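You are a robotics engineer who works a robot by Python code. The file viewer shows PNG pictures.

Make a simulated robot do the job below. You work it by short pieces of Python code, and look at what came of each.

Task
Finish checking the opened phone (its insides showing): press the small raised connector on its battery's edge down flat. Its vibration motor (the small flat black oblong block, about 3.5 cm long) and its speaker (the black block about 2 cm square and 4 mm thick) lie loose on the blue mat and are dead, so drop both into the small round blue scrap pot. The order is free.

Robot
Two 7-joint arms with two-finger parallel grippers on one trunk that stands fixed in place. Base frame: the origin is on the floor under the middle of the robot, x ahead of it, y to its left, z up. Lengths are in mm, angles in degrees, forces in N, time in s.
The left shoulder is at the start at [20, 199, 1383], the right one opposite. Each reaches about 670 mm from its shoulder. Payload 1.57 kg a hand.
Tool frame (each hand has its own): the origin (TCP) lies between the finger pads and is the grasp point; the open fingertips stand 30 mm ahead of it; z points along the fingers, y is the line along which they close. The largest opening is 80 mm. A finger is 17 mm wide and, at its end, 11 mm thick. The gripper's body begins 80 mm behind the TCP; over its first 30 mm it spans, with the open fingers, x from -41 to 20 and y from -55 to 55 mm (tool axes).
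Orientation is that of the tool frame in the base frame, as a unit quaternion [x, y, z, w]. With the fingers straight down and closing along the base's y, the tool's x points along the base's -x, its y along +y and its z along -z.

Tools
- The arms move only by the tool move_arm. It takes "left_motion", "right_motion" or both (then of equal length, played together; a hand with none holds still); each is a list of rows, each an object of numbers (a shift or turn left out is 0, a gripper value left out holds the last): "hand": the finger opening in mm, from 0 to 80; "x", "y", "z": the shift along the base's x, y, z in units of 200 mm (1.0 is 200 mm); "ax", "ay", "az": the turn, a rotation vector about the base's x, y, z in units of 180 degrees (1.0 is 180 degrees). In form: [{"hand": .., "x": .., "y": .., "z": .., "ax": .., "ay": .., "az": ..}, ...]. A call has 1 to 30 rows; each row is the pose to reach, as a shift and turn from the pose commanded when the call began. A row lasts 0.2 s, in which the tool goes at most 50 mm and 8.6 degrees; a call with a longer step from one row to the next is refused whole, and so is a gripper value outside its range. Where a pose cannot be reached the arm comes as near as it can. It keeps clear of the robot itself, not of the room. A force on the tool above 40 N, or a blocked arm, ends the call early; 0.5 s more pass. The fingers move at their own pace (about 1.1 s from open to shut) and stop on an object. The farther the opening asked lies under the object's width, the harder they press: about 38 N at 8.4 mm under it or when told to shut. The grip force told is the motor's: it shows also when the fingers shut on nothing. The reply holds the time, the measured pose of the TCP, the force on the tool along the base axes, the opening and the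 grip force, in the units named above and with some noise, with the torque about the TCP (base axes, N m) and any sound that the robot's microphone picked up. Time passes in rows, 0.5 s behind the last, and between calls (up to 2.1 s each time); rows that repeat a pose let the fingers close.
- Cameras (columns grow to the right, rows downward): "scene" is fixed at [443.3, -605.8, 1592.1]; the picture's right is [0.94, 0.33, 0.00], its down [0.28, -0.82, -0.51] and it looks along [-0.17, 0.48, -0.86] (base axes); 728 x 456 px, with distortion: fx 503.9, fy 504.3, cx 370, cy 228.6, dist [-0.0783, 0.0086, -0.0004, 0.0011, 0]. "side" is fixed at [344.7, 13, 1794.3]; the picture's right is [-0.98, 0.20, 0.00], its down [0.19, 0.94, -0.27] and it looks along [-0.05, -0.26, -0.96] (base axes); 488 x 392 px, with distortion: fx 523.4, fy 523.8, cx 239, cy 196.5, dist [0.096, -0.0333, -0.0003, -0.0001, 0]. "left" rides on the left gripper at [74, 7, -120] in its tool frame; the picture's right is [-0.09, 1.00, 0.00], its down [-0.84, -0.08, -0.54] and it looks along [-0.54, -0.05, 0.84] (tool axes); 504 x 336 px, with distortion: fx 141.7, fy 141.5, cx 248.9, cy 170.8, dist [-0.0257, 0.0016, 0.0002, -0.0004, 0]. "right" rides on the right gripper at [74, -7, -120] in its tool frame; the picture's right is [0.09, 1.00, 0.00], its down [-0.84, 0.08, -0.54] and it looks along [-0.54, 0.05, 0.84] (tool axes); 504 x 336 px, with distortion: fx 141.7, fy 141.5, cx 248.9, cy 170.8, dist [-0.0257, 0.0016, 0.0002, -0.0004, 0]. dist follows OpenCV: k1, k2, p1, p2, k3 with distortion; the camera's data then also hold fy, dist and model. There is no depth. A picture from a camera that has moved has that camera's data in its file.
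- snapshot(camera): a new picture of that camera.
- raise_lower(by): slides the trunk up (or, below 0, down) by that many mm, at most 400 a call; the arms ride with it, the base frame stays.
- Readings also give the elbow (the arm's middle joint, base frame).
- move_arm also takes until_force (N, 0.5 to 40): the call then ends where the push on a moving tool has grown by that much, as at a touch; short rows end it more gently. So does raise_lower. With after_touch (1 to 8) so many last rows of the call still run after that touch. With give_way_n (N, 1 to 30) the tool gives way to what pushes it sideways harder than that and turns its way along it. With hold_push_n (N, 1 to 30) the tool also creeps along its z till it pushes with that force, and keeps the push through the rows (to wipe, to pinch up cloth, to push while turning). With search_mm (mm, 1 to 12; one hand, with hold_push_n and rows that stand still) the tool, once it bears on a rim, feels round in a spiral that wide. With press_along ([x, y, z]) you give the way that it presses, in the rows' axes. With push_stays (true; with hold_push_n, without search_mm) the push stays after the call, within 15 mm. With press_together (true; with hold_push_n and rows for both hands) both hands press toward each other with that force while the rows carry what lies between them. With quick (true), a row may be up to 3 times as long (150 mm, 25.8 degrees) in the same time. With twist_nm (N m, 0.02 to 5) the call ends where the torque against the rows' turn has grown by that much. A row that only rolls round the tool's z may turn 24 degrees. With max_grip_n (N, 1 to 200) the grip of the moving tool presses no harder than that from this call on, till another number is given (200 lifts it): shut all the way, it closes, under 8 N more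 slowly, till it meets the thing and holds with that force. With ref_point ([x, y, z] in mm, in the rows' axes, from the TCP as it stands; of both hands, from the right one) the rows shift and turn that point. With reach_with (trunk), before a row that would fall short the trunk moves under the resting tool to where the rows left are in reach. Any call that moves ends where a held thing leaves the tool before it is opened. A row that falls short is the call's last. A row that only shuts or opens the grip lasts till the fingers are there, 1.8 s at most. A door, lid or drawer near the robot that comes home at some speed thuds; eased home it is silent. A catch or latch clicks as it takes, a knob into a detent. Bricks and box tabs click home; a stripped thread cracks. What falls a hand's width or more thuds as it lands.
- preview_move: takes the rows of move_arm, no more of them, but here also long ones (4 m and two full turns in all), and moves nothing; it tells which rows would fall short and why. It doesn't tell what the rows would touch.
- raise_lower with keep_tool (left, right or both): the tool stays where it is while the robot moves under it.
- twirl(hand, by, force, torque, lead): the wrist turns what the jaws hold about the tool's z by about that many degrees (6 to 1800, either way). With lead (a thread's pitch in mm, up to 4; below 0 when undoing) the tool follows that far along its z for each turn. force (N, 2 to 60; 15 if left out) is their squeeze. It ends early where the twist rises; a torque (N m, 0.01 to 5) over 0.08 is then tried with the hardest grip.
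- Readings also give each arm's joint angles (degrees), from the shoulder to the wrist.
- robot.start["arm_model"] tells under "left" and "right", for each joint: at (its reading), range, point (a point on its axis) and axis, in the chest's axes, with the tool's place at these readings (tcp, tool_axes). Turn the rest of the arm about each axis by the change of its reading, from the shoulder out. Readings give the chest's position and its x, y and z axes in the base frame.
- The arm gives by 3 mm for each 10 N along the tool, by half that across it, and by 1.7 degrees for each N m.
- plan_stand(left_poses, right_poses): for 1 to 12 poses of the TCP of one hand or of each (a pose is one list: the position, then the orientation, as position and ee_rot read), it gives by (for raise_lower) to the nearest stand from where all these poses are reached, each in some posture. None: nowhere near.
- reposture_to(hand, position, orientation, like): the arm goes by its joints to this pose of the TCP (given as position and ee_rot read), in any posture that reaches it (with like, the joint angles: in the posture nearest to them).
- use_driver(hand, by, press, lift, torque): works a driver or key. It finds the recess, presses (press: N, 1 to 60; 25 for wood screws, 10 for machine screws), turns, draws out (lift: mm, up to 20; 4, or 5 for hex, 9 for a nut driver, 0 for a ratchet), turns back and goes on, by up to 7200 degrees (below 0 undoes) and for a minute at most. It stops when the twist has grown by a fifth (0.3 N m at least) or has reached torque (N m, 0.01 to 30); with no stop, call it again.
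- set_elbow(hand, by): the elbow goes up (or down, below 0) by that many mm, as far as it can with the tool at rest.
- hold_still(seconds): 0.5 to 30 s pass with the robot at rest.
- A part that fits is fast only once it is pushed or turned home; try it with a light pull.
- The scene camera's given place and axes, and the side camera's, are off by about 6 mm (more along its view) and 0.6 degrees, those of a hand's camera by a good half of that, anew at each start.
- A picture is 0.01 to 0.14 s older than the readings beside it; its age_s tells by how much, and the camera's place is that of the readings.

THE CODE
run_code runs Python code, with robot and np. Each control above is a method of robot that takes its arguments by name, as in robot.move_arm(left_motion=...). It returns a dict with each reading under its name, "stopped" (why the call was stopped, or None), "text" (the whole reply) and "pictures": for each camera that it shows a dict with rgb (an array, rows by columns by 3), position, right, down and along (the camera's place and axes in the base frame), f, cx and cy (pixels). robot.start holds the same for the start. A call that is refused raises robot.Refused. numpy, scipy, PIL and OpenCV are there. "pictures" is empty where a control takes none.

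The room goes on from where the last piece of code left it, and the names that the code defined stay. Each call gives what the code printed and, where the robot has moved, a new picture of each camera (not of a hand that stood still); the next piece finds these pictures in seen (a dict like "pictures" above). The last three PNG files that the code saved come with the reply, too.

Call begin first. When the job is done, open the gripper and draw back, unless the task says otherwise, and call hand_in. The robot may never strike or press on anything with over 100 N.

Request:
begin()

```text
The code runs in /workdir/runs/start0.
time: 0.0
left_position: [397.4, 295.5, 1096.1]
left_ee_rot: [0.0, 1.0, 0.0, 0.0]
left_contact_force: [-0.2, 0.5, 0.6]
left_ft_torque: [0.01, 0.03, 0.02]
left_width: 80.0
left_gripper_force: 0.0
left_joint angles: [61.0, 46.9, -60.2, 75.2, 69.3, -92.2, 22.7]
left_elbow: [183.8, 358.2, 1308.5]
right_position: [206.2, -281.5, 1058.3]
right_ee_rot: [-0.001, 1.0, 0.0, 0.0]
right_contact_force: [0.5, 0.2, 1.2]
right_ft_torque: [0.01, 0.0, -0.01]
right_width: 80.2
right_gripper_force: 0.0
right_joint angles: [-10.8, 61.5, -8.0, 132.6, 56.3, -95.3, 40.2]
right_elbow: [22.1, -406.2, 1263.4]
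trunk travel left (down, up): [-758.0, 482.0]
chest position: [-0.7, -0.0, 1382.9]
chest axes: [[1.0, 0.0, 0.0], [0.0, 1.0, 0.0], [0.0, 0.0, 1.0]]
at 0 s; pictures: scene, right, left, side
```

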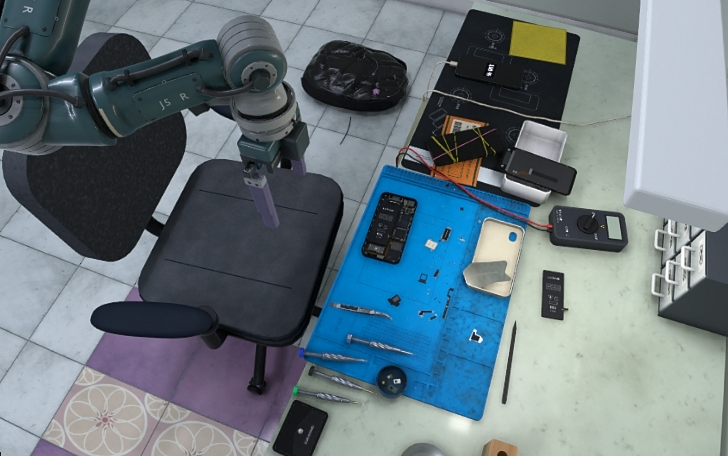

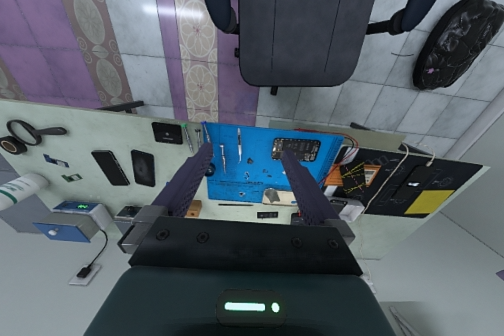

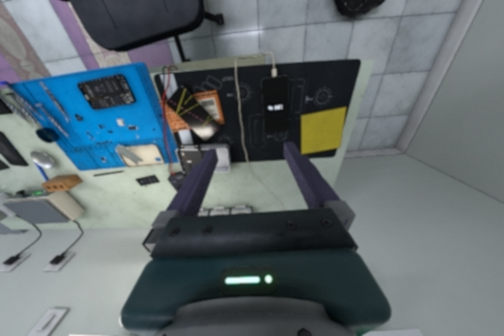

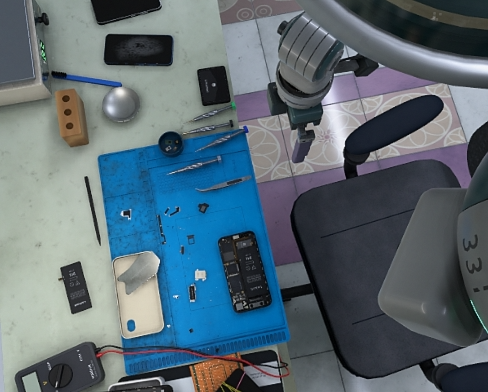

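```python
import cv2, numpy as np
from PIL import Image
print(robot.start.keys())
P=robot.start['pictures']
for k,v in P.items():
    print(k,{a:(b if a!='rgb' else b.shape) for a,b in v.items()})
def crop(p,box,s,name):
    im=Image.fromarray(p['rgb']).crop(box)
    im=im.resize((im.width*s,im.height*s),Image.BICUBIC); im.save(name)
crop(P['scene'],(290,160,560,430),4,'a.png')
crop(P['side'],(90,110,300,380),4,'b.png')
print(robot.start['arm_model'])
```

```text
dict_keys(['stopped', 'text', 'time', 'left_position', 'left_ee_rot', 'left_contact_force', 'left_ft_torque', 'left_width', 'left_gripper_force', 'left_joint angles', 'left_elbow', 'right_position', 'right_ee_rot', 'right_contact_force', 'right_ft_torque', 'right_width', 'right_gripper_force', 'right_joint angles', 'right_elbow', 'trunk travel left (down, up)', 'chest position', 'chest axes', 'pictures', 'arm_model'])
scene {'position': array([ 443.3, -605.8, 1592.1]), 'right': array([0.9445, 0.3284, 0.    ]), 'down': array([ 0.2834, -0.8153, -0.505 ]), 'along': array([-0.1658,  0.477 , -0.8631]), 'f': 503.9, 'cx': 370.0, 'cy': 228.6, 'fy': 504.3, 'dist': array([-0.0783,  0.0086, -0.0004,  0.0011,  0.    ]), 'model': 'radial', 'age_s': 0.051, 'rgb': (456, 728, 3)}
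right {'position': array([ 133. , -287.2, 1178.9]), 'right': array([-0.0919,  0.9958, -0.0017]), 'down': array([0.8373, 0.0783, 0.5411]), 'along': array([ 0.539 ,  0.0483, -0.8409]), 'f': 141.7, 'cx': 248.9, 'cy': 170.8, 'fy': 141.5, 'dist': array([-0.0257,  0.0016,  0.0002, -0.0004,  0.    ]), 'model': 'radial', 'age_s': 0.031, 'rgb': (336, 504, 3)}
left {'position': array([ 324.7,  301.9, 1217.8]), 'right': array([0.0915, 0.9958, 0.0011]), 'down': array([ 0.8365, -0.0774,  0.5425]), 'along': array([ 0.5402, -0.0487, -0.8401]), 'f': 141.7, 'cx': 248.9, 'cy': 170.8, 'fy': 141.5, 'dist': array([-0.0257,  0.0016,  0.0002, -0.0004,  0.    ]), 'model': 'radial', 'age_s': 0.015, 'rgb': (336, 504, 3)}
side {'position': array([ 344.7,   13. , 1794.3]), 'right': array([-0.9807,  0.1954,  0.    ]), 'down': array([ 0.1883,  0.9448, -0.2681]), 'along': array([-0.0524, -0.2629, -0.9634]), 'f': 523.4, 'cx': 239.0, 'cy': 196.5, 'fy': 523.8, 'dist': array([ 0.096 , -0.0333, -0.0003, -0.0001,  0.    ]), 'model': 'radial', 'age_s': 0.082, 'rgb': (392, 488, 3)}
{'left': {'at': [60.99, 46.9, -60.22, 75.16, 69.32, -92.18, 22.74], 'range': [[-66.0, 170.0], [-23.0, 147.0], [-147.0, 147.0], [2.0, 144.0], [-164.0, 164.0], [-115.0, 115.0], [-172.0, 172.0]], 'point': [[20.0, 137.8, 0.0], [20.0, 198.9, 0.0], [62.9, 251.3, -23.8], [183.8, 358.1, -75.9], [258.7, 353.2, -82.5], [397.1, 295.2, -76.8], [397.1, 295.2, -131.8]], 'axis': [[0.0, -1.0, 0.0], [0.4849, 0.0, 0.8746], [-0.5976, -0.7301, 0.3313], [-0.1038, -0.3393, -0.9349], [-0.9216, 0.3863, -0.0379], [-0.3866, -0.9223, 0.0], [0.0001, 0.0, 1.0]], 'slides': [False, False, False, False, False, False, False], 'tcp': [397.0, 295.2, -286.8], 'tool_axes': [[-1.0, 0.0, 0.0001], [0.0, 1.0, 0.0], [-0.0001, 0.0, -1.0]]}, 'right': {'at': [-10.84, 61.49, -8.02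, 132.62, 56.26, -95.3, 40.21], 'range': [[-66.0, 170.0], [-23.0, 147.0], [-147.0, 147.0], [2.0, 144.0], [-164.0, 164.0], [-115.0, 115.0], [-172.0, 172.0]], 'point': [[20.0, -137.8, 0.0], [20.0, -198.9, 0.0], [13.6, -262.0, -33.6], [23.4, -407.4, -120.2], [92.2, -377.6, -128.2], [206.2, -280.9, -114.4], [206.2, -281.0, -169.4]], 'axis': [[0.0, -1.0, 0.0], [-0.9822, 0.0, 0.188], [-0.0897, -0.8787, -0.4688], [0.3007, -0.4726, 0.8284], [0.7594, 0.6441, 0.0918], [0.6467, -0.7627, 0.0006], [0.0, -0.0008, -1.0]], 'slides': [False, False, False, False, False, False, False], 'tcp': [206.2, -281.1, -324.4], 'tool_axes': [[-1.0, -0.0016, 0.0], [-0.0016, 1.0, -0.0008], [0.0, -0.0008, -1.0]]}}
at 0 s; pictures: a.png, b.png
```

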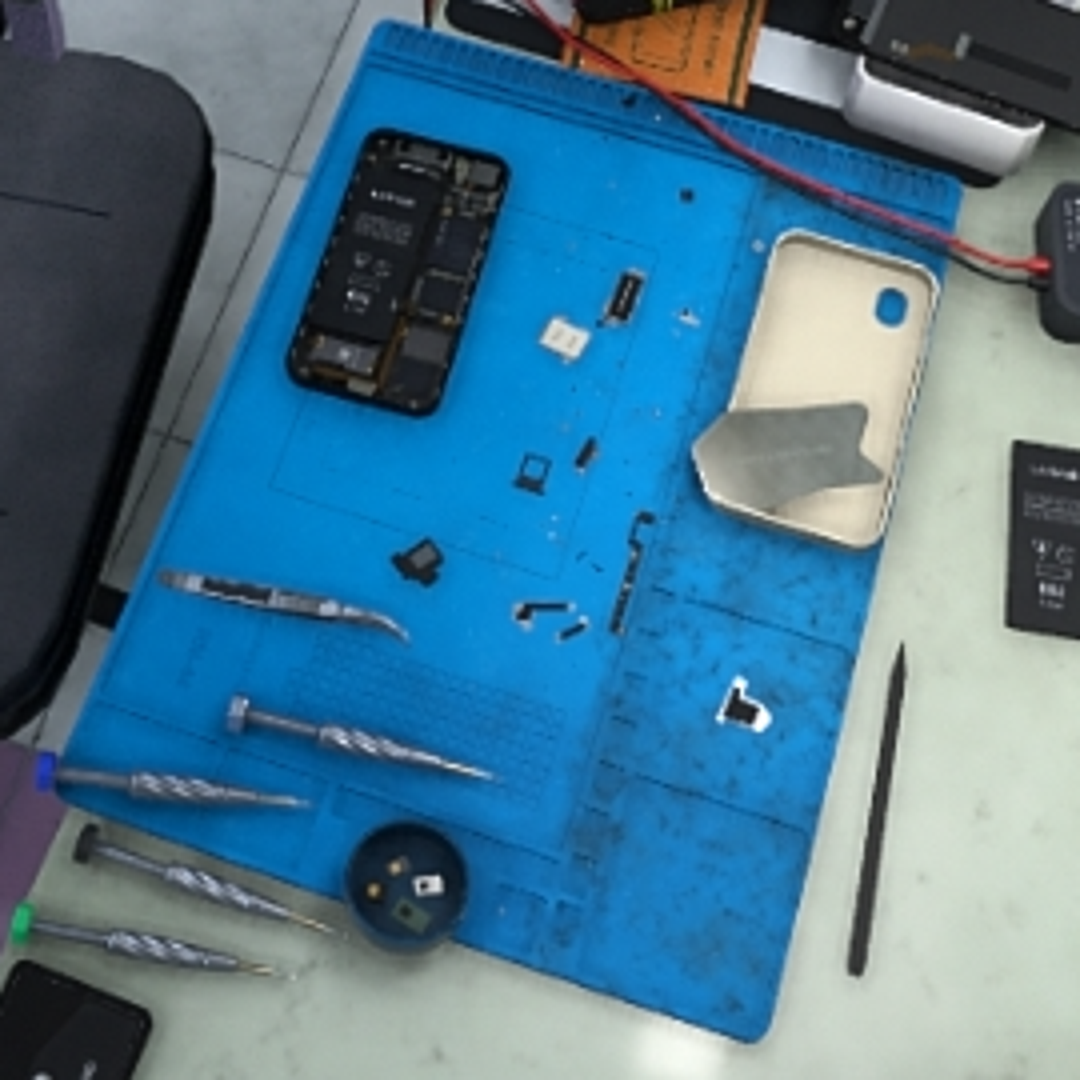

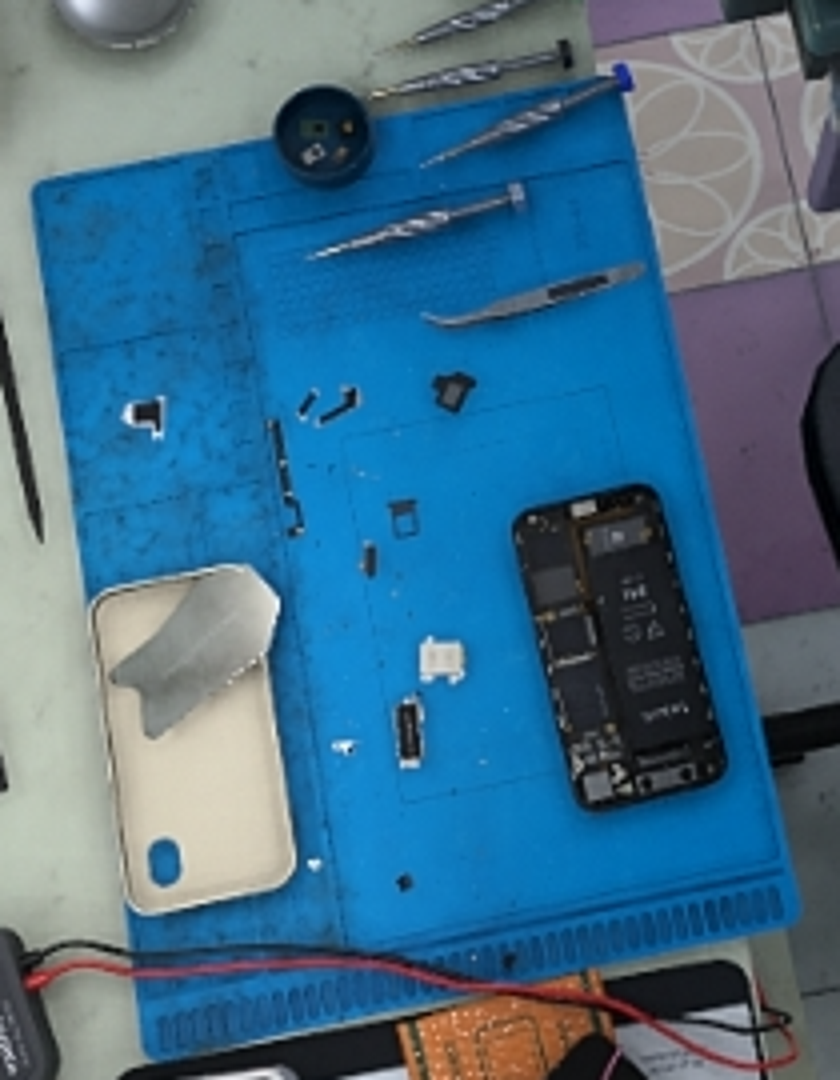

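```python
from scipy.spatial.transform import Rotation as R
def K(p): return np.array([[p['f'],0,p['cx']],[0,p.get('fy',p['f']),p['cy']],[0,0,1.]])
def Rm(p): return np.array([p['right'],p['down'],p['along']])
def ray(p,u,v):
    n=cv2.undistortPointsIter(np.array([[[u,v]]],float),K(p),np.array(p['dist'],float),None,None,(3,100,1e-9))[0,0]
    d=Rm(p).T@np.array([n[0],n[1],1]); return np.array(p['position'],float),d/np.linalg.norm(d)
def onz(p,u,v,z):
    o,d=ray(p,u,v); return o+d*(z-o[2])/d[2]
def proj(p,X):
    X=np.atleast_2d(np.array(X,float)); c=(X-p['position'])@Rm(p).T
    return cv2.projectPoints(c,np.zeros(3),np.zeros(3),K(p),np.array(p['dist'],float))[0][:,0]
def tri(obs):
    A=np.zeros((3,3));b=np.zeros(3);rs=[]
    for p,u,v in obs:
        o,d=ray(p,u,v);M=np.eye(3)-np.outer(d,d);A+=M;b+=M@o;rs.append((o,M))
    X=np.linalg.solve(A,b); return X,[round(float(np.linalg.norm(M@(X-o))),2) for o,M in rs]
np.set_printoptions(precision=2,suppress=True)
S0=P['scene'];D0=P['side']
pts={'pot':((407,885),(323,135)),'speaker':((418,561),(454,391)),'motor':((625,296),(409,733)),'white':((565,339),(441,660)),'sim':((533,473),(404,518)),'bracket':((743,707),(146,416)),'matc':((765,1042),(35,184)),'taptic':((345,354),(616,537)),'batlabel':((357,299),(634,594)),'hole':((891,307),(163,862)),'spudtip':((902,643),(41,540))}
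for k,(a,b) in pts.items():
    print(k,*tri([(S0,290+(a[0]+.5)/4-.5,160+(a[1]+.5)/4-.5),(D0,90+(b[0]+.5)/4-.5,110+(b[1]+.5)/4-.5)]))
```

```text
pot [ 409.22 -408.62  765.51] [2.15, 2.15]
speaker [ 367.7  -264.4   745.41] [2.8, 2.8]
motor [420.37 -98.19 741.2 ] [2.81, 2.81]
white [ 398.9  -130.38  740.54] [3.04, 3.04]
sim [ 404.43 -204.49  742.96] [2.76, 2.76]
bracket [ 523.66 -282.83  744.68] [1.57, 1.57]
matc [ 563.6  -417.91  747.75] [2.82, 2.82]
taptic [ 301.28 -173.63  742.1 ] [3.55, 3.55]
batlabel [ 297.64 -143.39  742.74] [3.03, 3.03]
hole [545.99 -61.74 741.8 ] [1.68, 1.68]
spudtip [ 584.48 -230.12  741.89] [1.57, 1.57]
at 0 s; pictures: none, as the robot has not moved
```

```python
q=[0,1,0,0]
poses=[[368,-264,772]+q,[420,-98,772]+q,[409,-409,800]+q,[315,-150,775]+q,[380,-150,850]+q]
r=robot.plan_stand(right_poses=poses);print(r['text'])
r=robot.preview_move(right_motion=[{'x':(368-206)/200,'y':(-264+281)/200,'z':(772-1058)/200}]);print(r['text'])
crop(P['right'],(0,0,504,336),2,'a.png')
crop(P['left'],(0,0,504,336),2,'b.png')
```

```text
by: None
right hand would fall short: row 1 (row 1: the arm is stretched; short by 75.0 mm and 0.0 degrees; the last pose is in reach with the trunk moved by -200.0 mm; with reach_with the robot looks for a place from which the rows are in reach)
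at 0 s; pictures: scene, side, a.png, b.png
```

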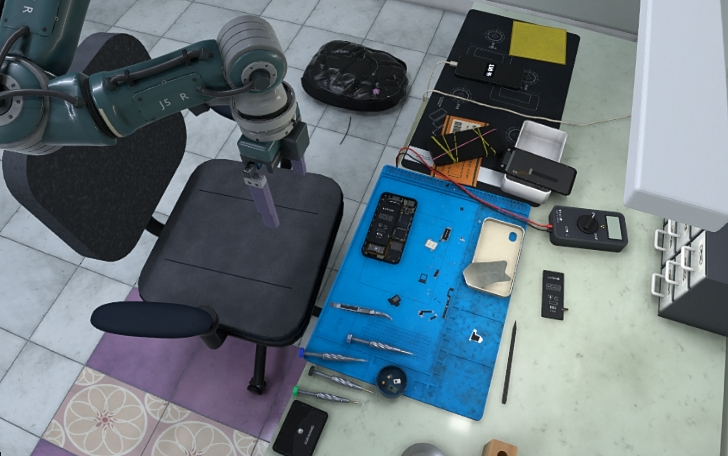

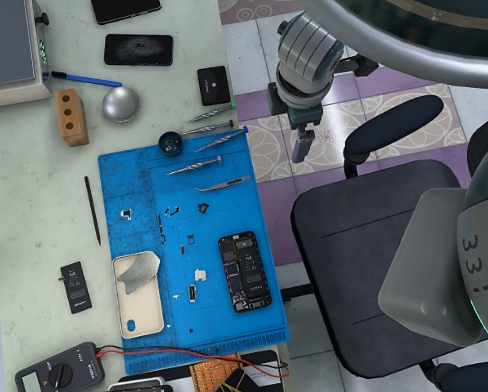

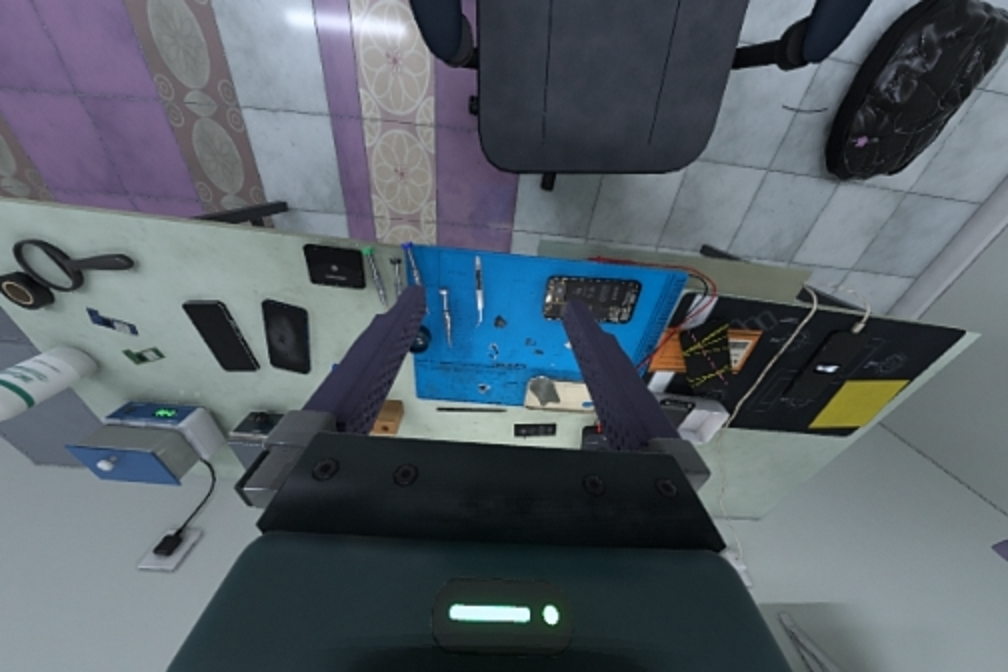

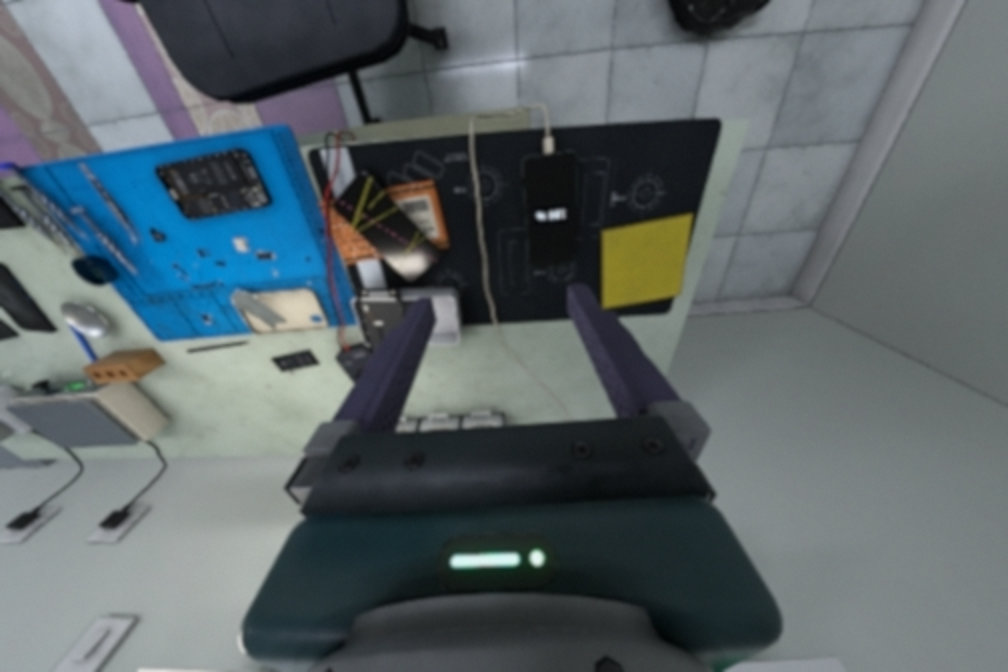

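```python
for p in poses:
    print(p,robot.plan_stand(right_poses=[p])['text'])
for p in poses:
    r=robot.preview_move(right_motion=[{'x':(p[0]-206)/200,'y':(p[1]+281)/200,'z':(p[2]-1058+200)/200}]);print(p,r['text'])
```

```text
[368, -264, 772, 0, 1, 0, 0] by: -300.0
[420, -98, 772, 0, 1, 0, 0] by: -400.0
[409, -409, 800, 0, 1, 0, 0] by: None
[315, -150, 775, 0, 1, 0, 0] by: -200.0
[380, -150, 850, 0, 1, 0, 0] by: -300.0
[368, -264, 772, 0, 1, 0, 0] every row is in reach
[420, -98, 772, 0, 1, 0, 0] every row is in reach
[409, -409, 800, 0, 1, 0, 0] right hand would fall short: row 1 (row 1: the arm is stretched; short by 11.0 mm and 0.0 degrees; the last pose is in reach with the trunk moved by -50.0 mm; with reach_with the robot looks for a place from which the rows are in reach)
[315, -150, 775, 0, 1, 0, 0] every row is in reach
[380, -150, 850, 0, 1, 0, 0] every row is in reach
at 0 s; pictures: scene, side
```

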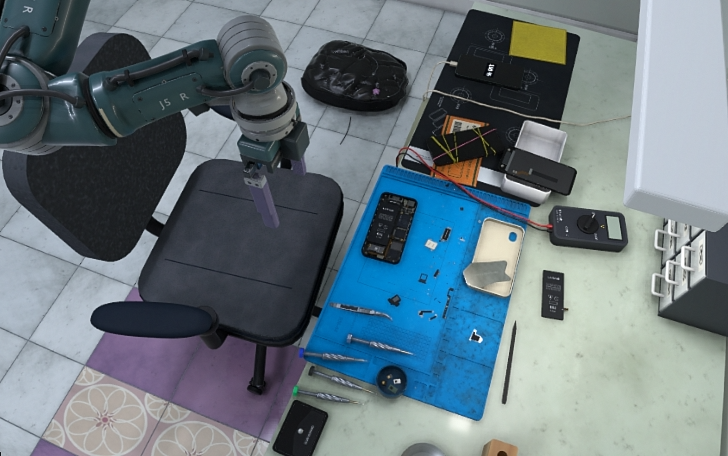

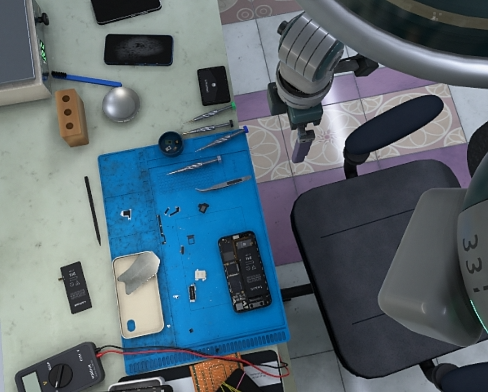

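```python
last=robot.start
def show(r,h='right'):
    print('t',r['time'],'stop',r['stopped'],'pos',r[h+'_position'],'rot',r[h+'_ee_rot'],'F',r[h+'_contact_force'],'T',r[h+'_ft_torque'],'w',r[h+'_width'],'gf',r[h+'_gripper_force'])
    for l in r['text'].split('\n'):
        if not any(l.startswith(s) for s in ('left_','right_','time','trunk','chest')): print('  >>',l)
last=robot.raise_lower(by=-150); print(last['text'])
```

```text
time: 2.4
left_position: [397.3, 295.5, 947.2]
left_ee_rot: [0.0, 1.0, 0.0, 0.0]
left_contact_force: [-0.3, -0.2, -0.4]
left_ft_torque: [-0.03, -0.01, 0.02]
left_width: 80.0
left_gripper_force: 0.0
left_joint angles: [61.0, 46.9, -60.6, 75.0, 69.4, -91.8, 22.7]
left_elbow: [181.8, 357.4, 1159.8]
right_position: [205.8, -281.5, 909.5]
right_ee_rot: [-0.001, 1.0, -0.001, 0.0]
right_contact_force: [-0.9, -1.0, 0.0]
right_ft_torque: [0.05, 0.03, 0.04]
right_width: 80.2
right_gripper_force: 0.0
right_joint angles: [-10.9, 61.4, -8.3, 132.3, 55.9, -94.9, 40.1]
right_elbow: [25.5, -408.0, 1117.2]
trunk travel left (down, up): [-608.0, 632.0]
chest position: [0.4, -0.8, 1236.3]
chest axes: [[1.0, 0.0, 0.0], [0.0, 1.0, 0.0], [0.0, 0.0, 1.0]]
at 2 s; pictures: scene, right, left, side
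```

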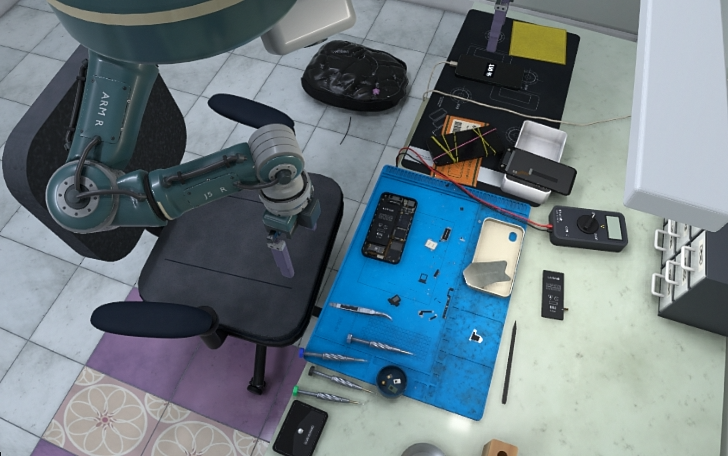

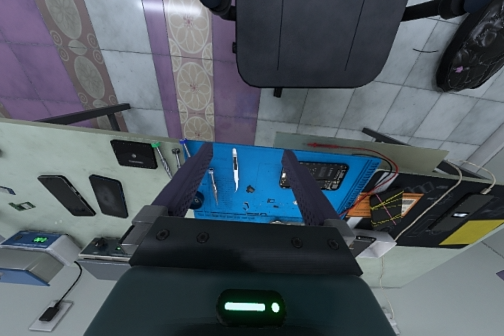

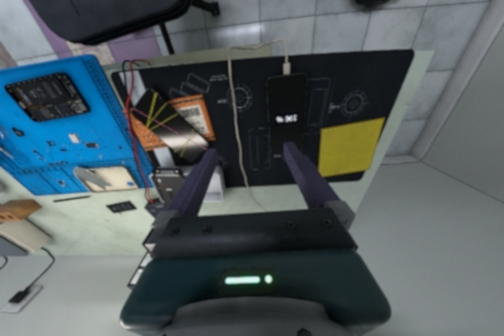

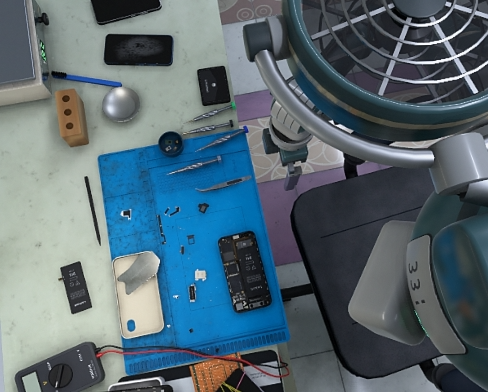

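```python
Q0=R.from_quat([0,1,0,0])
def yaw(a,tilt=0,tdir=0):
    # fingers down, turned by a about base z; tilt leans the fingers toward direction tdir
    t=np.radians(tdir)
    return R.from_rotvec(np.radians(tilt)*np.array([np.sin(t),-np.cos(t),0]))*R.from_euler('z',a,degrees=True)*Q0
cmd={'p':np.array(last['right_position'],float),'R':R.from_quat(last['right_ee_rot'])}
def rows_to(p,rot=None,hand=None,step=25,astep=6,hold=0,base=None):
    p0,R0=(cmd['p'],cmd['R']) if base is None else base
    rot=R0 if rot is None else rot
    d=np.array(p,float)-p0; rv=(rot*R0.inv()).as_rotvec(degrees=True)
    n=max(1,int(np.ceil(np.linalg.norm(d)/step)),int(np.ceil(np.linalg.norm(rv)/astep)))
    rows=[]
    for i in list(range(1,n+1))+[n]*hold:
        s=i/n
        row=dict(zip(('x','y','z'),map(float,d*s/200)));row.update(zip(('ax','ay','az'),map(float,rv*s/180)))
        if hand is not None: row['hand']=hand
        rows.append(row)
    return rows,rot
def sync(r):
    cmd['p']=np.array(r['right_position'],float);cmd['R']=R.from_quat(r['right_ee_rot'])
def go(p,rot=None,hand=None,step=25,astep=6,hold=1,quiet=False,**kw):
    global last
    rows,rot=rows_to(p,rot,hand,step,astep,hold)
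    last=robot.move_arm(right_motion=rows,**kw)
    if last['stopped'] or np.linalg.norm(np.array(last['right_position'])-p)>6: sync(last)
    else: cmd['p']=np.array(p,float);cmd['R']=rot
    if not quiet: show(last)
    return last
go([330,-170,900],Q0)
last=robot.raise_lower(by=-100,keep_tool='both');print(last['text']);sync(last)
```

```text
t 4.4 stop None pos [331.4, -172.4, 897.7] rot [-0.001, 1.0, -0.001, -0.001] F [-0.1, -0.2, -0.8] T [0.0, 0.01, 0.03] w 80.2 gf 0.0
  >> right joints allow a turn about the tool's z of: [140.0, -230.0]
time: 6.5
left_position: [397.3, 295.5, 947.5]
left_ee_rot: [0.0, 1.0, 0.0, 0.0]
left_contact_force: [0.7, -0.1, 0.9]
left_ft_torque: [-0.02, 0.02, 0.03]
left_width: 80.0
left_gripper_force: 0.1
left_joint angles: [73.3, 47.9, -56.5, 78.4, 74.2, -107.7, 24.8]
left_elbow: [192.3, 365.1, 1096.6]
right_position: [331.2, -172.4, 898.0]
right_ee_rot: [-0.001, 1.0, -0.001, 0.0]
right_contact_force: [0.6, 0.0, -0.1]
right_ft_torque: [0.0, -0.01, 0.0]
right_width: 80.2
right_gripper_force: 0.0
right_joint angles: [52.6, 36.2, -46.4, 108.2, 65.4, -115.3, 54.7]
right_elbow: [192.8, -322.2, 1024.3]
trunk travel left (down, up): [-508.0, 732.0]
chest position: [0.3, -0.5, 1134.4]
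chest axes: [[1.0, 0.0, 0.0], [0.0, 1.0, 0.0], [0.0, 0.0, 1.0]]
at 6 s; pictures: scene, right, side
```

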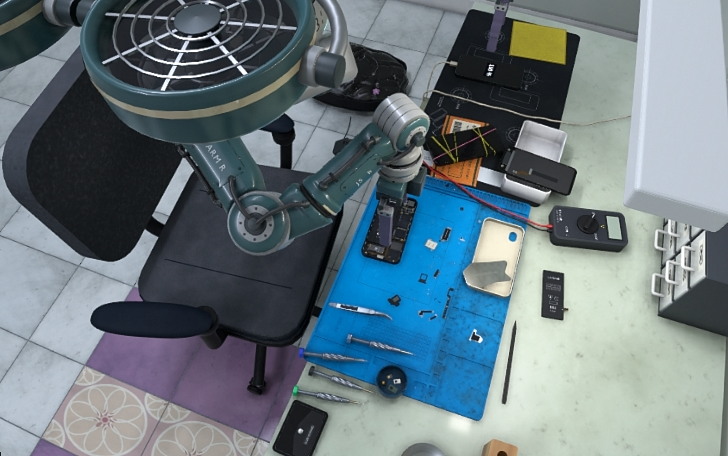

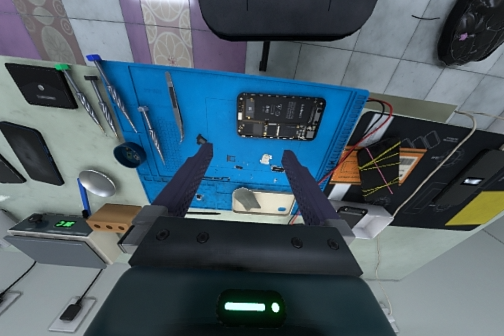

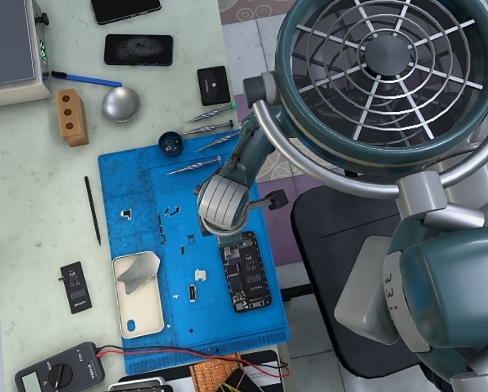

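```python
views=[]
def snap(cam='right'):
    r=robot.snapshot(camera=cam);return r['pictures'][cam]
def ortho(p,x0,x1,y0,y1,z,s=8,grid=10):
    # picture: rows = +x downward, columns = +y to the right
    xs=np.arange(x0,x1,1/s);ys=np.arange(y0,y1,1/s)
    X,Y=np.meshgrid(xs,ys,indexing='ij')
    uv=proj(p,np.c_[X.ravel(),Y.ravel(),np.full(X.size,z)]).astype(np.float32).reshape(*X.shape,2)
    im=cv2.remap(p['rgb'],uv[...,0],uv[...,1],cv2.INTER_CUBIC)
    return im
def ticks(im,x0,y0,s,grid=10):
    im=np.ascontiguousarray(im).copy()
    for x in range(int(np.ceil(x0/grid))*grid,int(x0+im.shape[0]/s)+1,grid):
        r=int((x-x0)*s);cv2.line(im,(0,r),(12,r),(255,255,0),1);cv2.putText(im,str(x),(14,r+4),0,0.4,(255,255,0),1)
    for y in range(int(np.ceil(y0/grid))*grid,int(y0+im.shape[1]/s)+1,grid):
        c=int((y-y0)*s);cv2.line(im,(c,0),(c,12),(255,255,0),1);cv2.putText(im,str(y),(c-16,24),0,0.4,(255,255,0),1)
    return im
def gam(im,g=0.6): return (255*(im/255.)**g).astype(np.uint8)
def osave(p,x0,x1,y0,y1,z,s,name,g=0.7):
    Image.fromarray(ticks(gam(ortho(p,x0,x1,y0,y1,z,s),g),x0,y0,s)).save(name)
go([365,-150,805],Q0,hold=2)
v=snap();views.append(v)
crop(v,(130,20,380,200),4,'a.png')
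osave(v,265,365,-215,-50,748,7,'b.png')
```

```text
t 7.9 stop None pos [365.0, -147.9, 804.4] rot [-0.001, 1.0, -0.001, -0.001] F [0.2, -0.4, 0.6] T [-0.01, -0.07, 0.01] w 80.2 gf 0.1
  >> right joints allow a turn about the tool's z of: [150.0, -220.0]
at 8 s; pictures: scene, right, side, a.png, b.png
```

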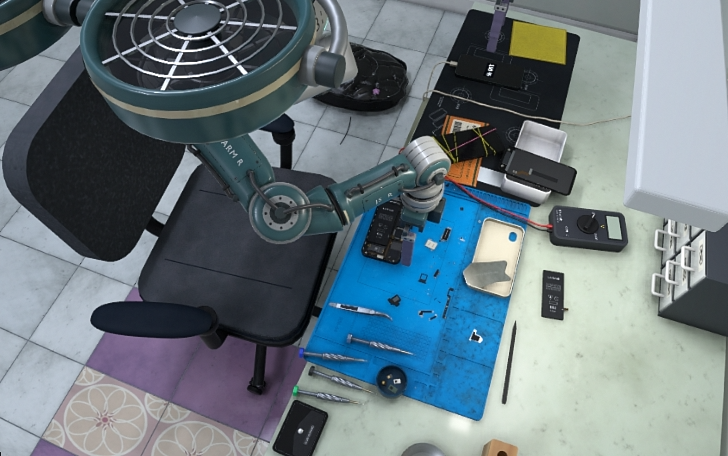

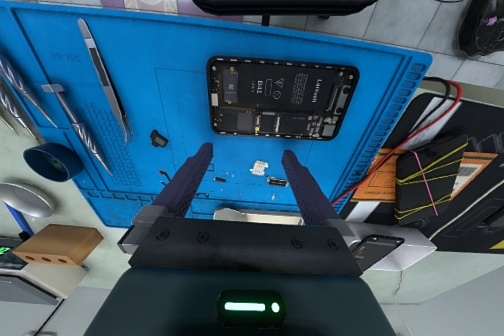

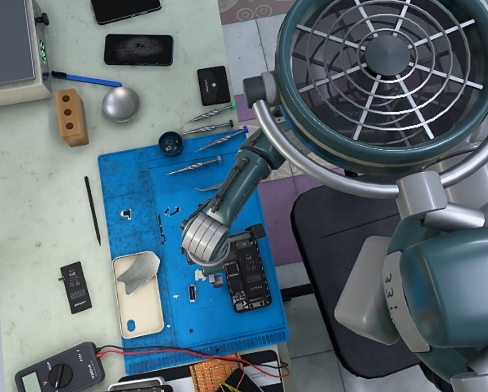

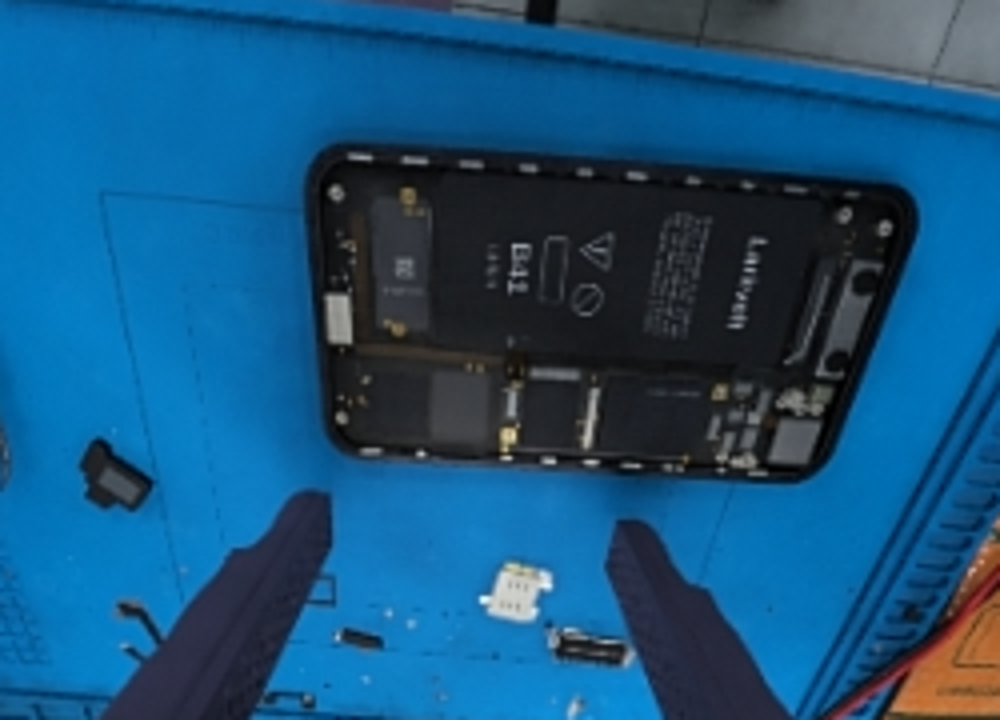

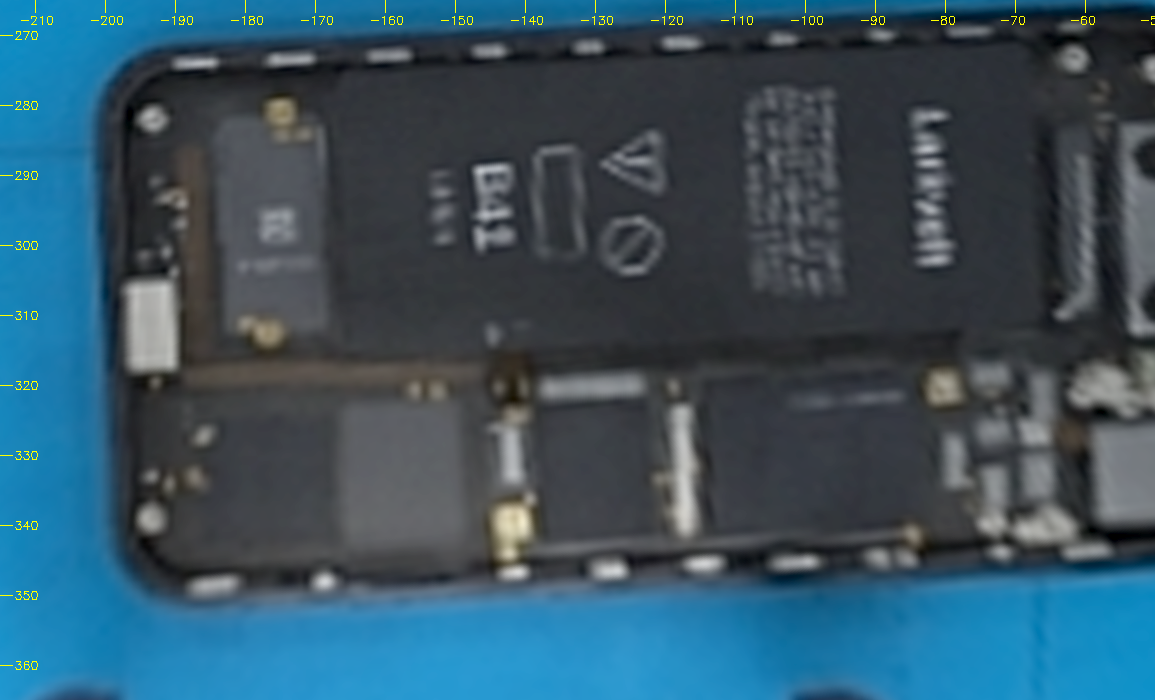

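```python
def snapavg(n=4,cam='right'):
    ps=[snap(cam) for _ in range(n)]
    p=dict(ps[-1]);p['rgb']=np.mean([q['rgb'] for q in ps],0).round().astype(np.uint8)
    for k in ('position','right','down','along'): p[k]=np.mean([q[k] for q in ps],0)
    return p
def zoom(p,X,half=25,s=12,g=0.6):
    u,v=proj(p,X)[0];M=np.array([[s,0,-(u-half)*s],[0,s,-(v-half)*s]],float)
    return gam(cv2.warpAffine(p['rgb'],M,(2*half*s,2*half*s),flags=cv2.INTER_LANCZOS4),g)
C=np.array([325,-142,750.])
ims=[]
for pos,rot in [([385,-135,797],Q0),([325,-135,797],Q0),([325,-142,797],yaw(60)),([325,-142,797],yaw(90))]:
    go(pos,rot,hold=2);v=snapavg();views.append(v);ims.append(zoom(v,C,22,12))
Image.fromarray(np.vstack([np.hstack(ims[:2]),np.hstack(ims[2:])])).save('a.png')
```

```text
t 8.8 stop None pos [382.8, -135.9, 798.8] rot [-0.001, 1.0, -0.001, 0.0] F [-0.1, -0.2, -0.3] T [-0.01, -0.02, 0.05] w 80.2 gf 0.1
  >> right joints allow a turn about the tool's z of: [170.0, -220.0]
t 10.0 stop None pos [324.6, -134.5, 796.4] rot [-0.001, 1.0, -0.001, 0.001] F [-0.2, -0.4, 0.0] T [-0.03, -0.01, 0.0] w 80.2 gf 0.0
  >> right joints allow a turn about the tool's z of: [130.0, -240.0]
t 12.4 stop None pos [324.0, -140.6, 796.9] rot [-0.499, 0.867, 0.001, 0.0] F [0.1, -0.9, 0.1] T [-0.03, 0.03, -0.01] w 80.2 gf 0.1
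  >> right joints allow a turn about the tool's z of: [190.0, -180.0]
t 14.1 stop None pos [324.4, -142.1, 796.5] rot [0.708, -0.706, -0.002, 0.0] F [-0.2, -0.6, 0.8] T [0.0, -0.01, 0.0] w 80.2 gf 0.0
  >> right joints allow a turn about the tool's z of: [220.0, -150.0]
at 14 s; pictures: scene, right, side, a.png
```

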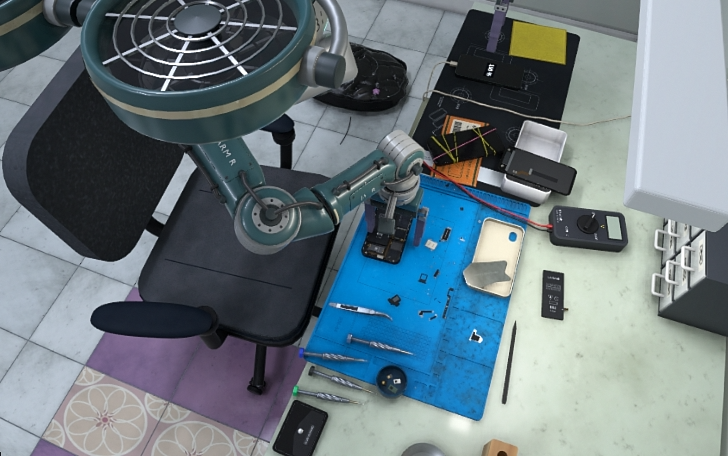

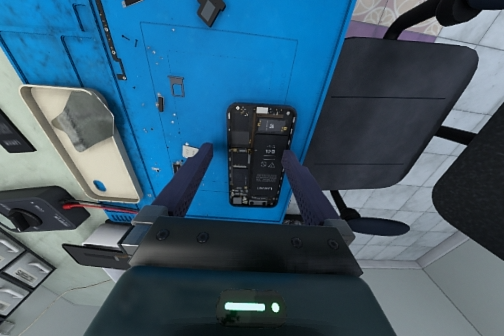

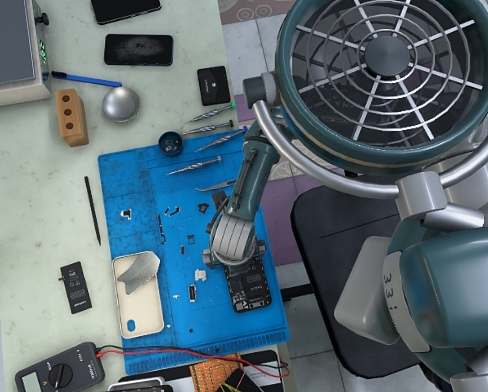

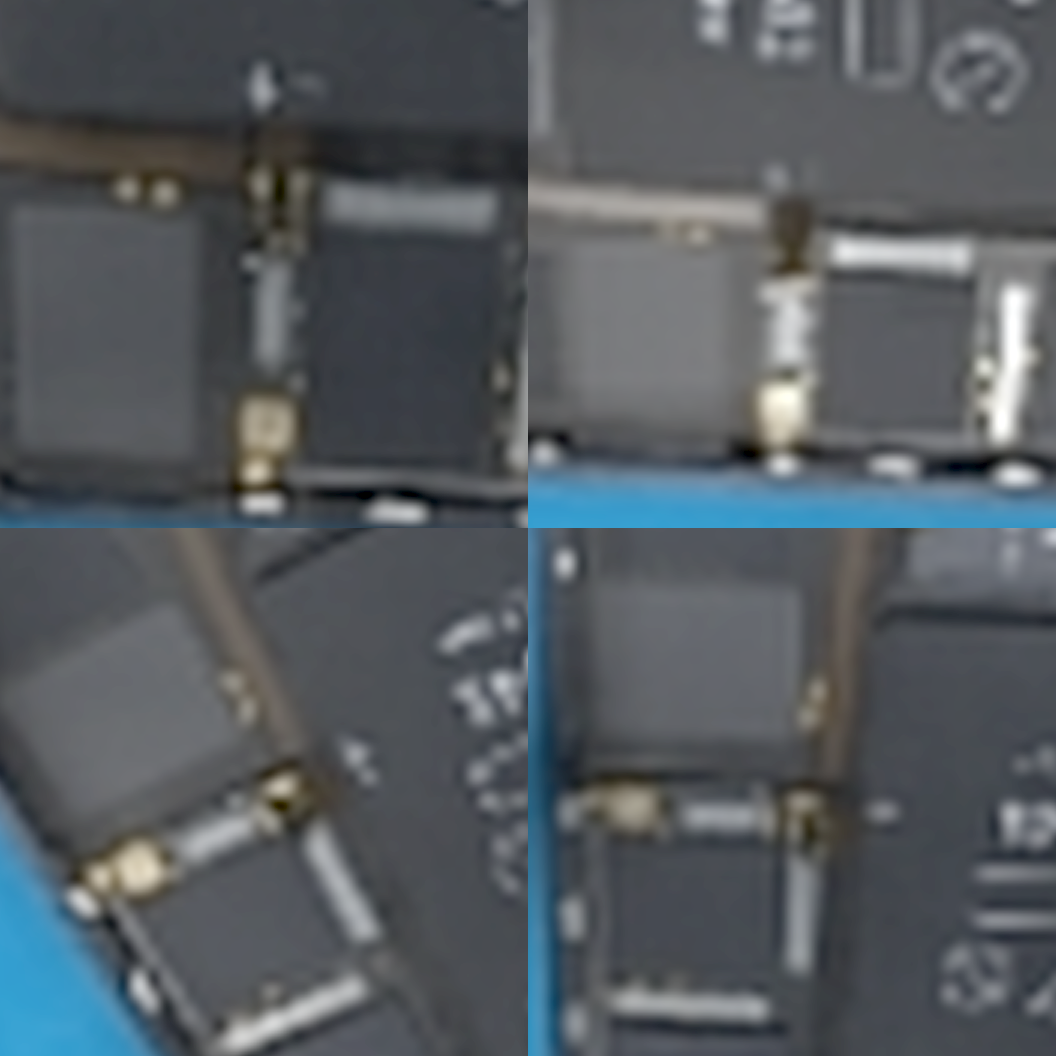

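```python
rows,_=rows_to([322,-85,810],yaw(90,50,90))
print(robot.preview_move(right_motion=rows)['text'])
go([322,-110,825],yaw(90,25,90))
go([322,-85,805],yaw(90,50,90),hold=2)
v=snapavg();views.append(v);print(v['position'])
C=np.array([323,-142,750.])
Image.fromarray(zoom(v,C,35,14)).save('a.png')
```

```text
every row is in reach
t 15.7 stop None pos [321.1, -110.2, 825.4] rot [-0.689, 0.691, 0.155, 0.153] F [0.2, 0.2, -0.2] T [0.01, -0.02, 0.04] w 80.2 gf 0.0
  >> right joints allow a turn about the tool's z of: [230.0, -130.0]
t 17.2 stop None pos [320.2, -84.8, 806.5] rot [-0.639, 0.643, 0.299, 0.299] F [0.3, -0.1, -0.3] T [0.01, 0.0, -0.02] w 80.2 gf 0.0
  >> right joints allow a turn about the tool's z of: [250.0, -100.0]
[ 327.4 -224.4  826.9]
at 17 s; pictures: scene, right, side, a.png
```

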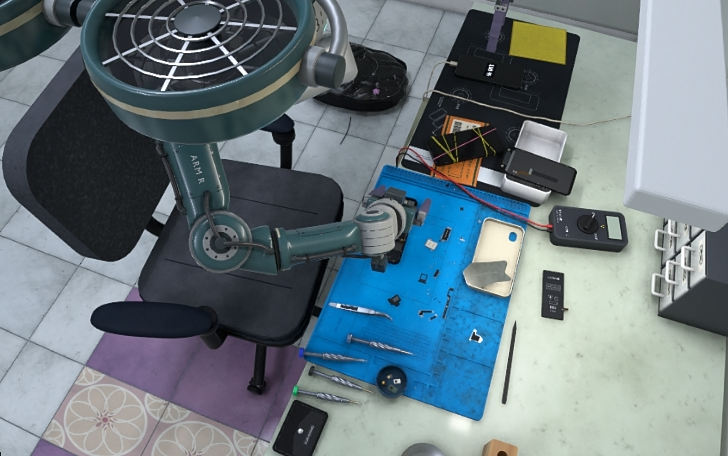

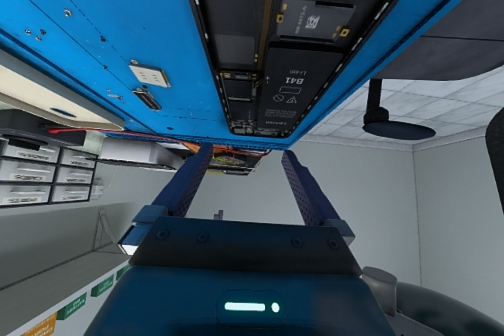

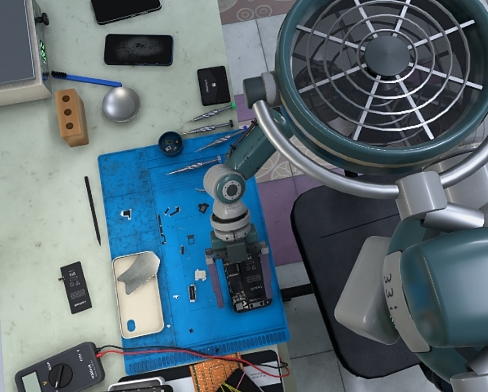

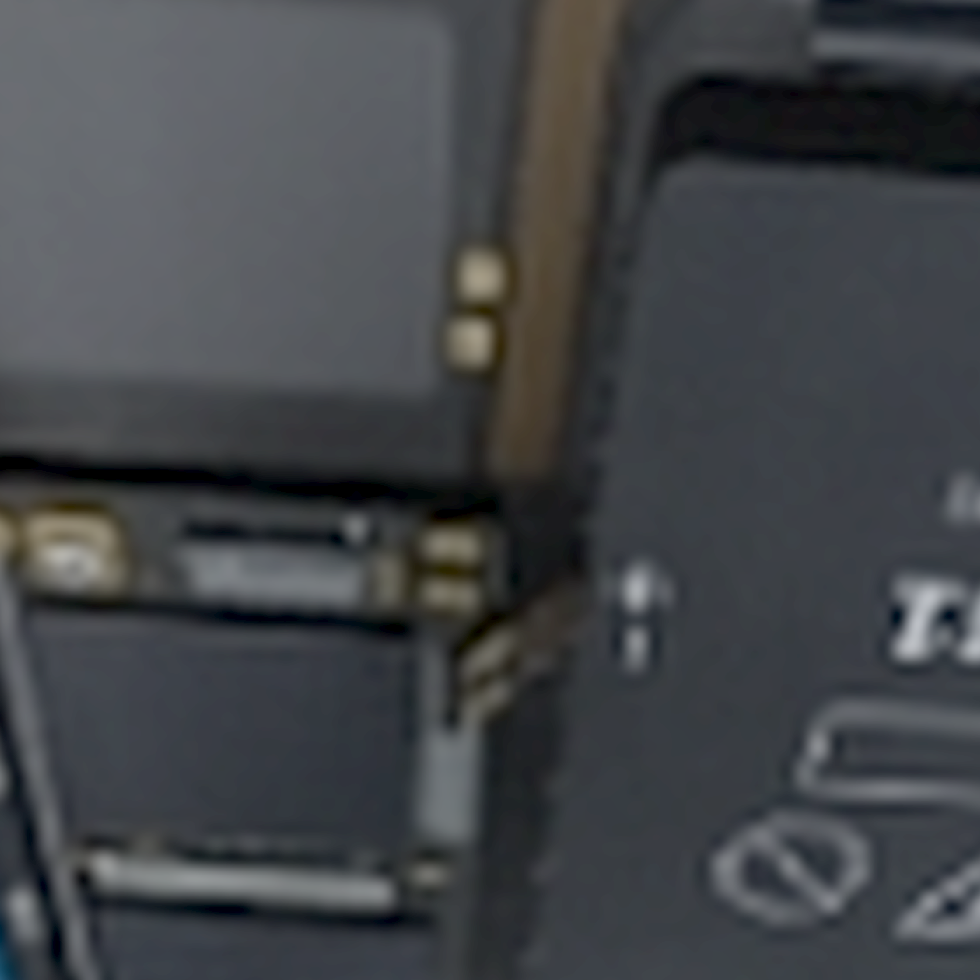

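```python
go([320,-72,800],yaw(90,60,90),hold=2,step=10,astep=3)
v=snapavg(6);views.append(v);print(v['position'])
C=np.array([321,-142,750.])
Image.fromarray(zoom(v,C,35,14)[::-1,::-1]).save('a.png')
```

```text
t 18.5 stop None pos [319.2, -72.1, 800.5] rot [-0.612, 0.612, 0.355, 0.353] F [-0.6, 0.0, 0.8] T [0.0, 0.0, 0.01] w 80.2 gf 0.1
  >> right joints allow a turn about the tool's z of: [280.0, -90.0]
[ 326.6 -213.1  798. ]
at 19 s; pictures: scene, right, side, a.png
```

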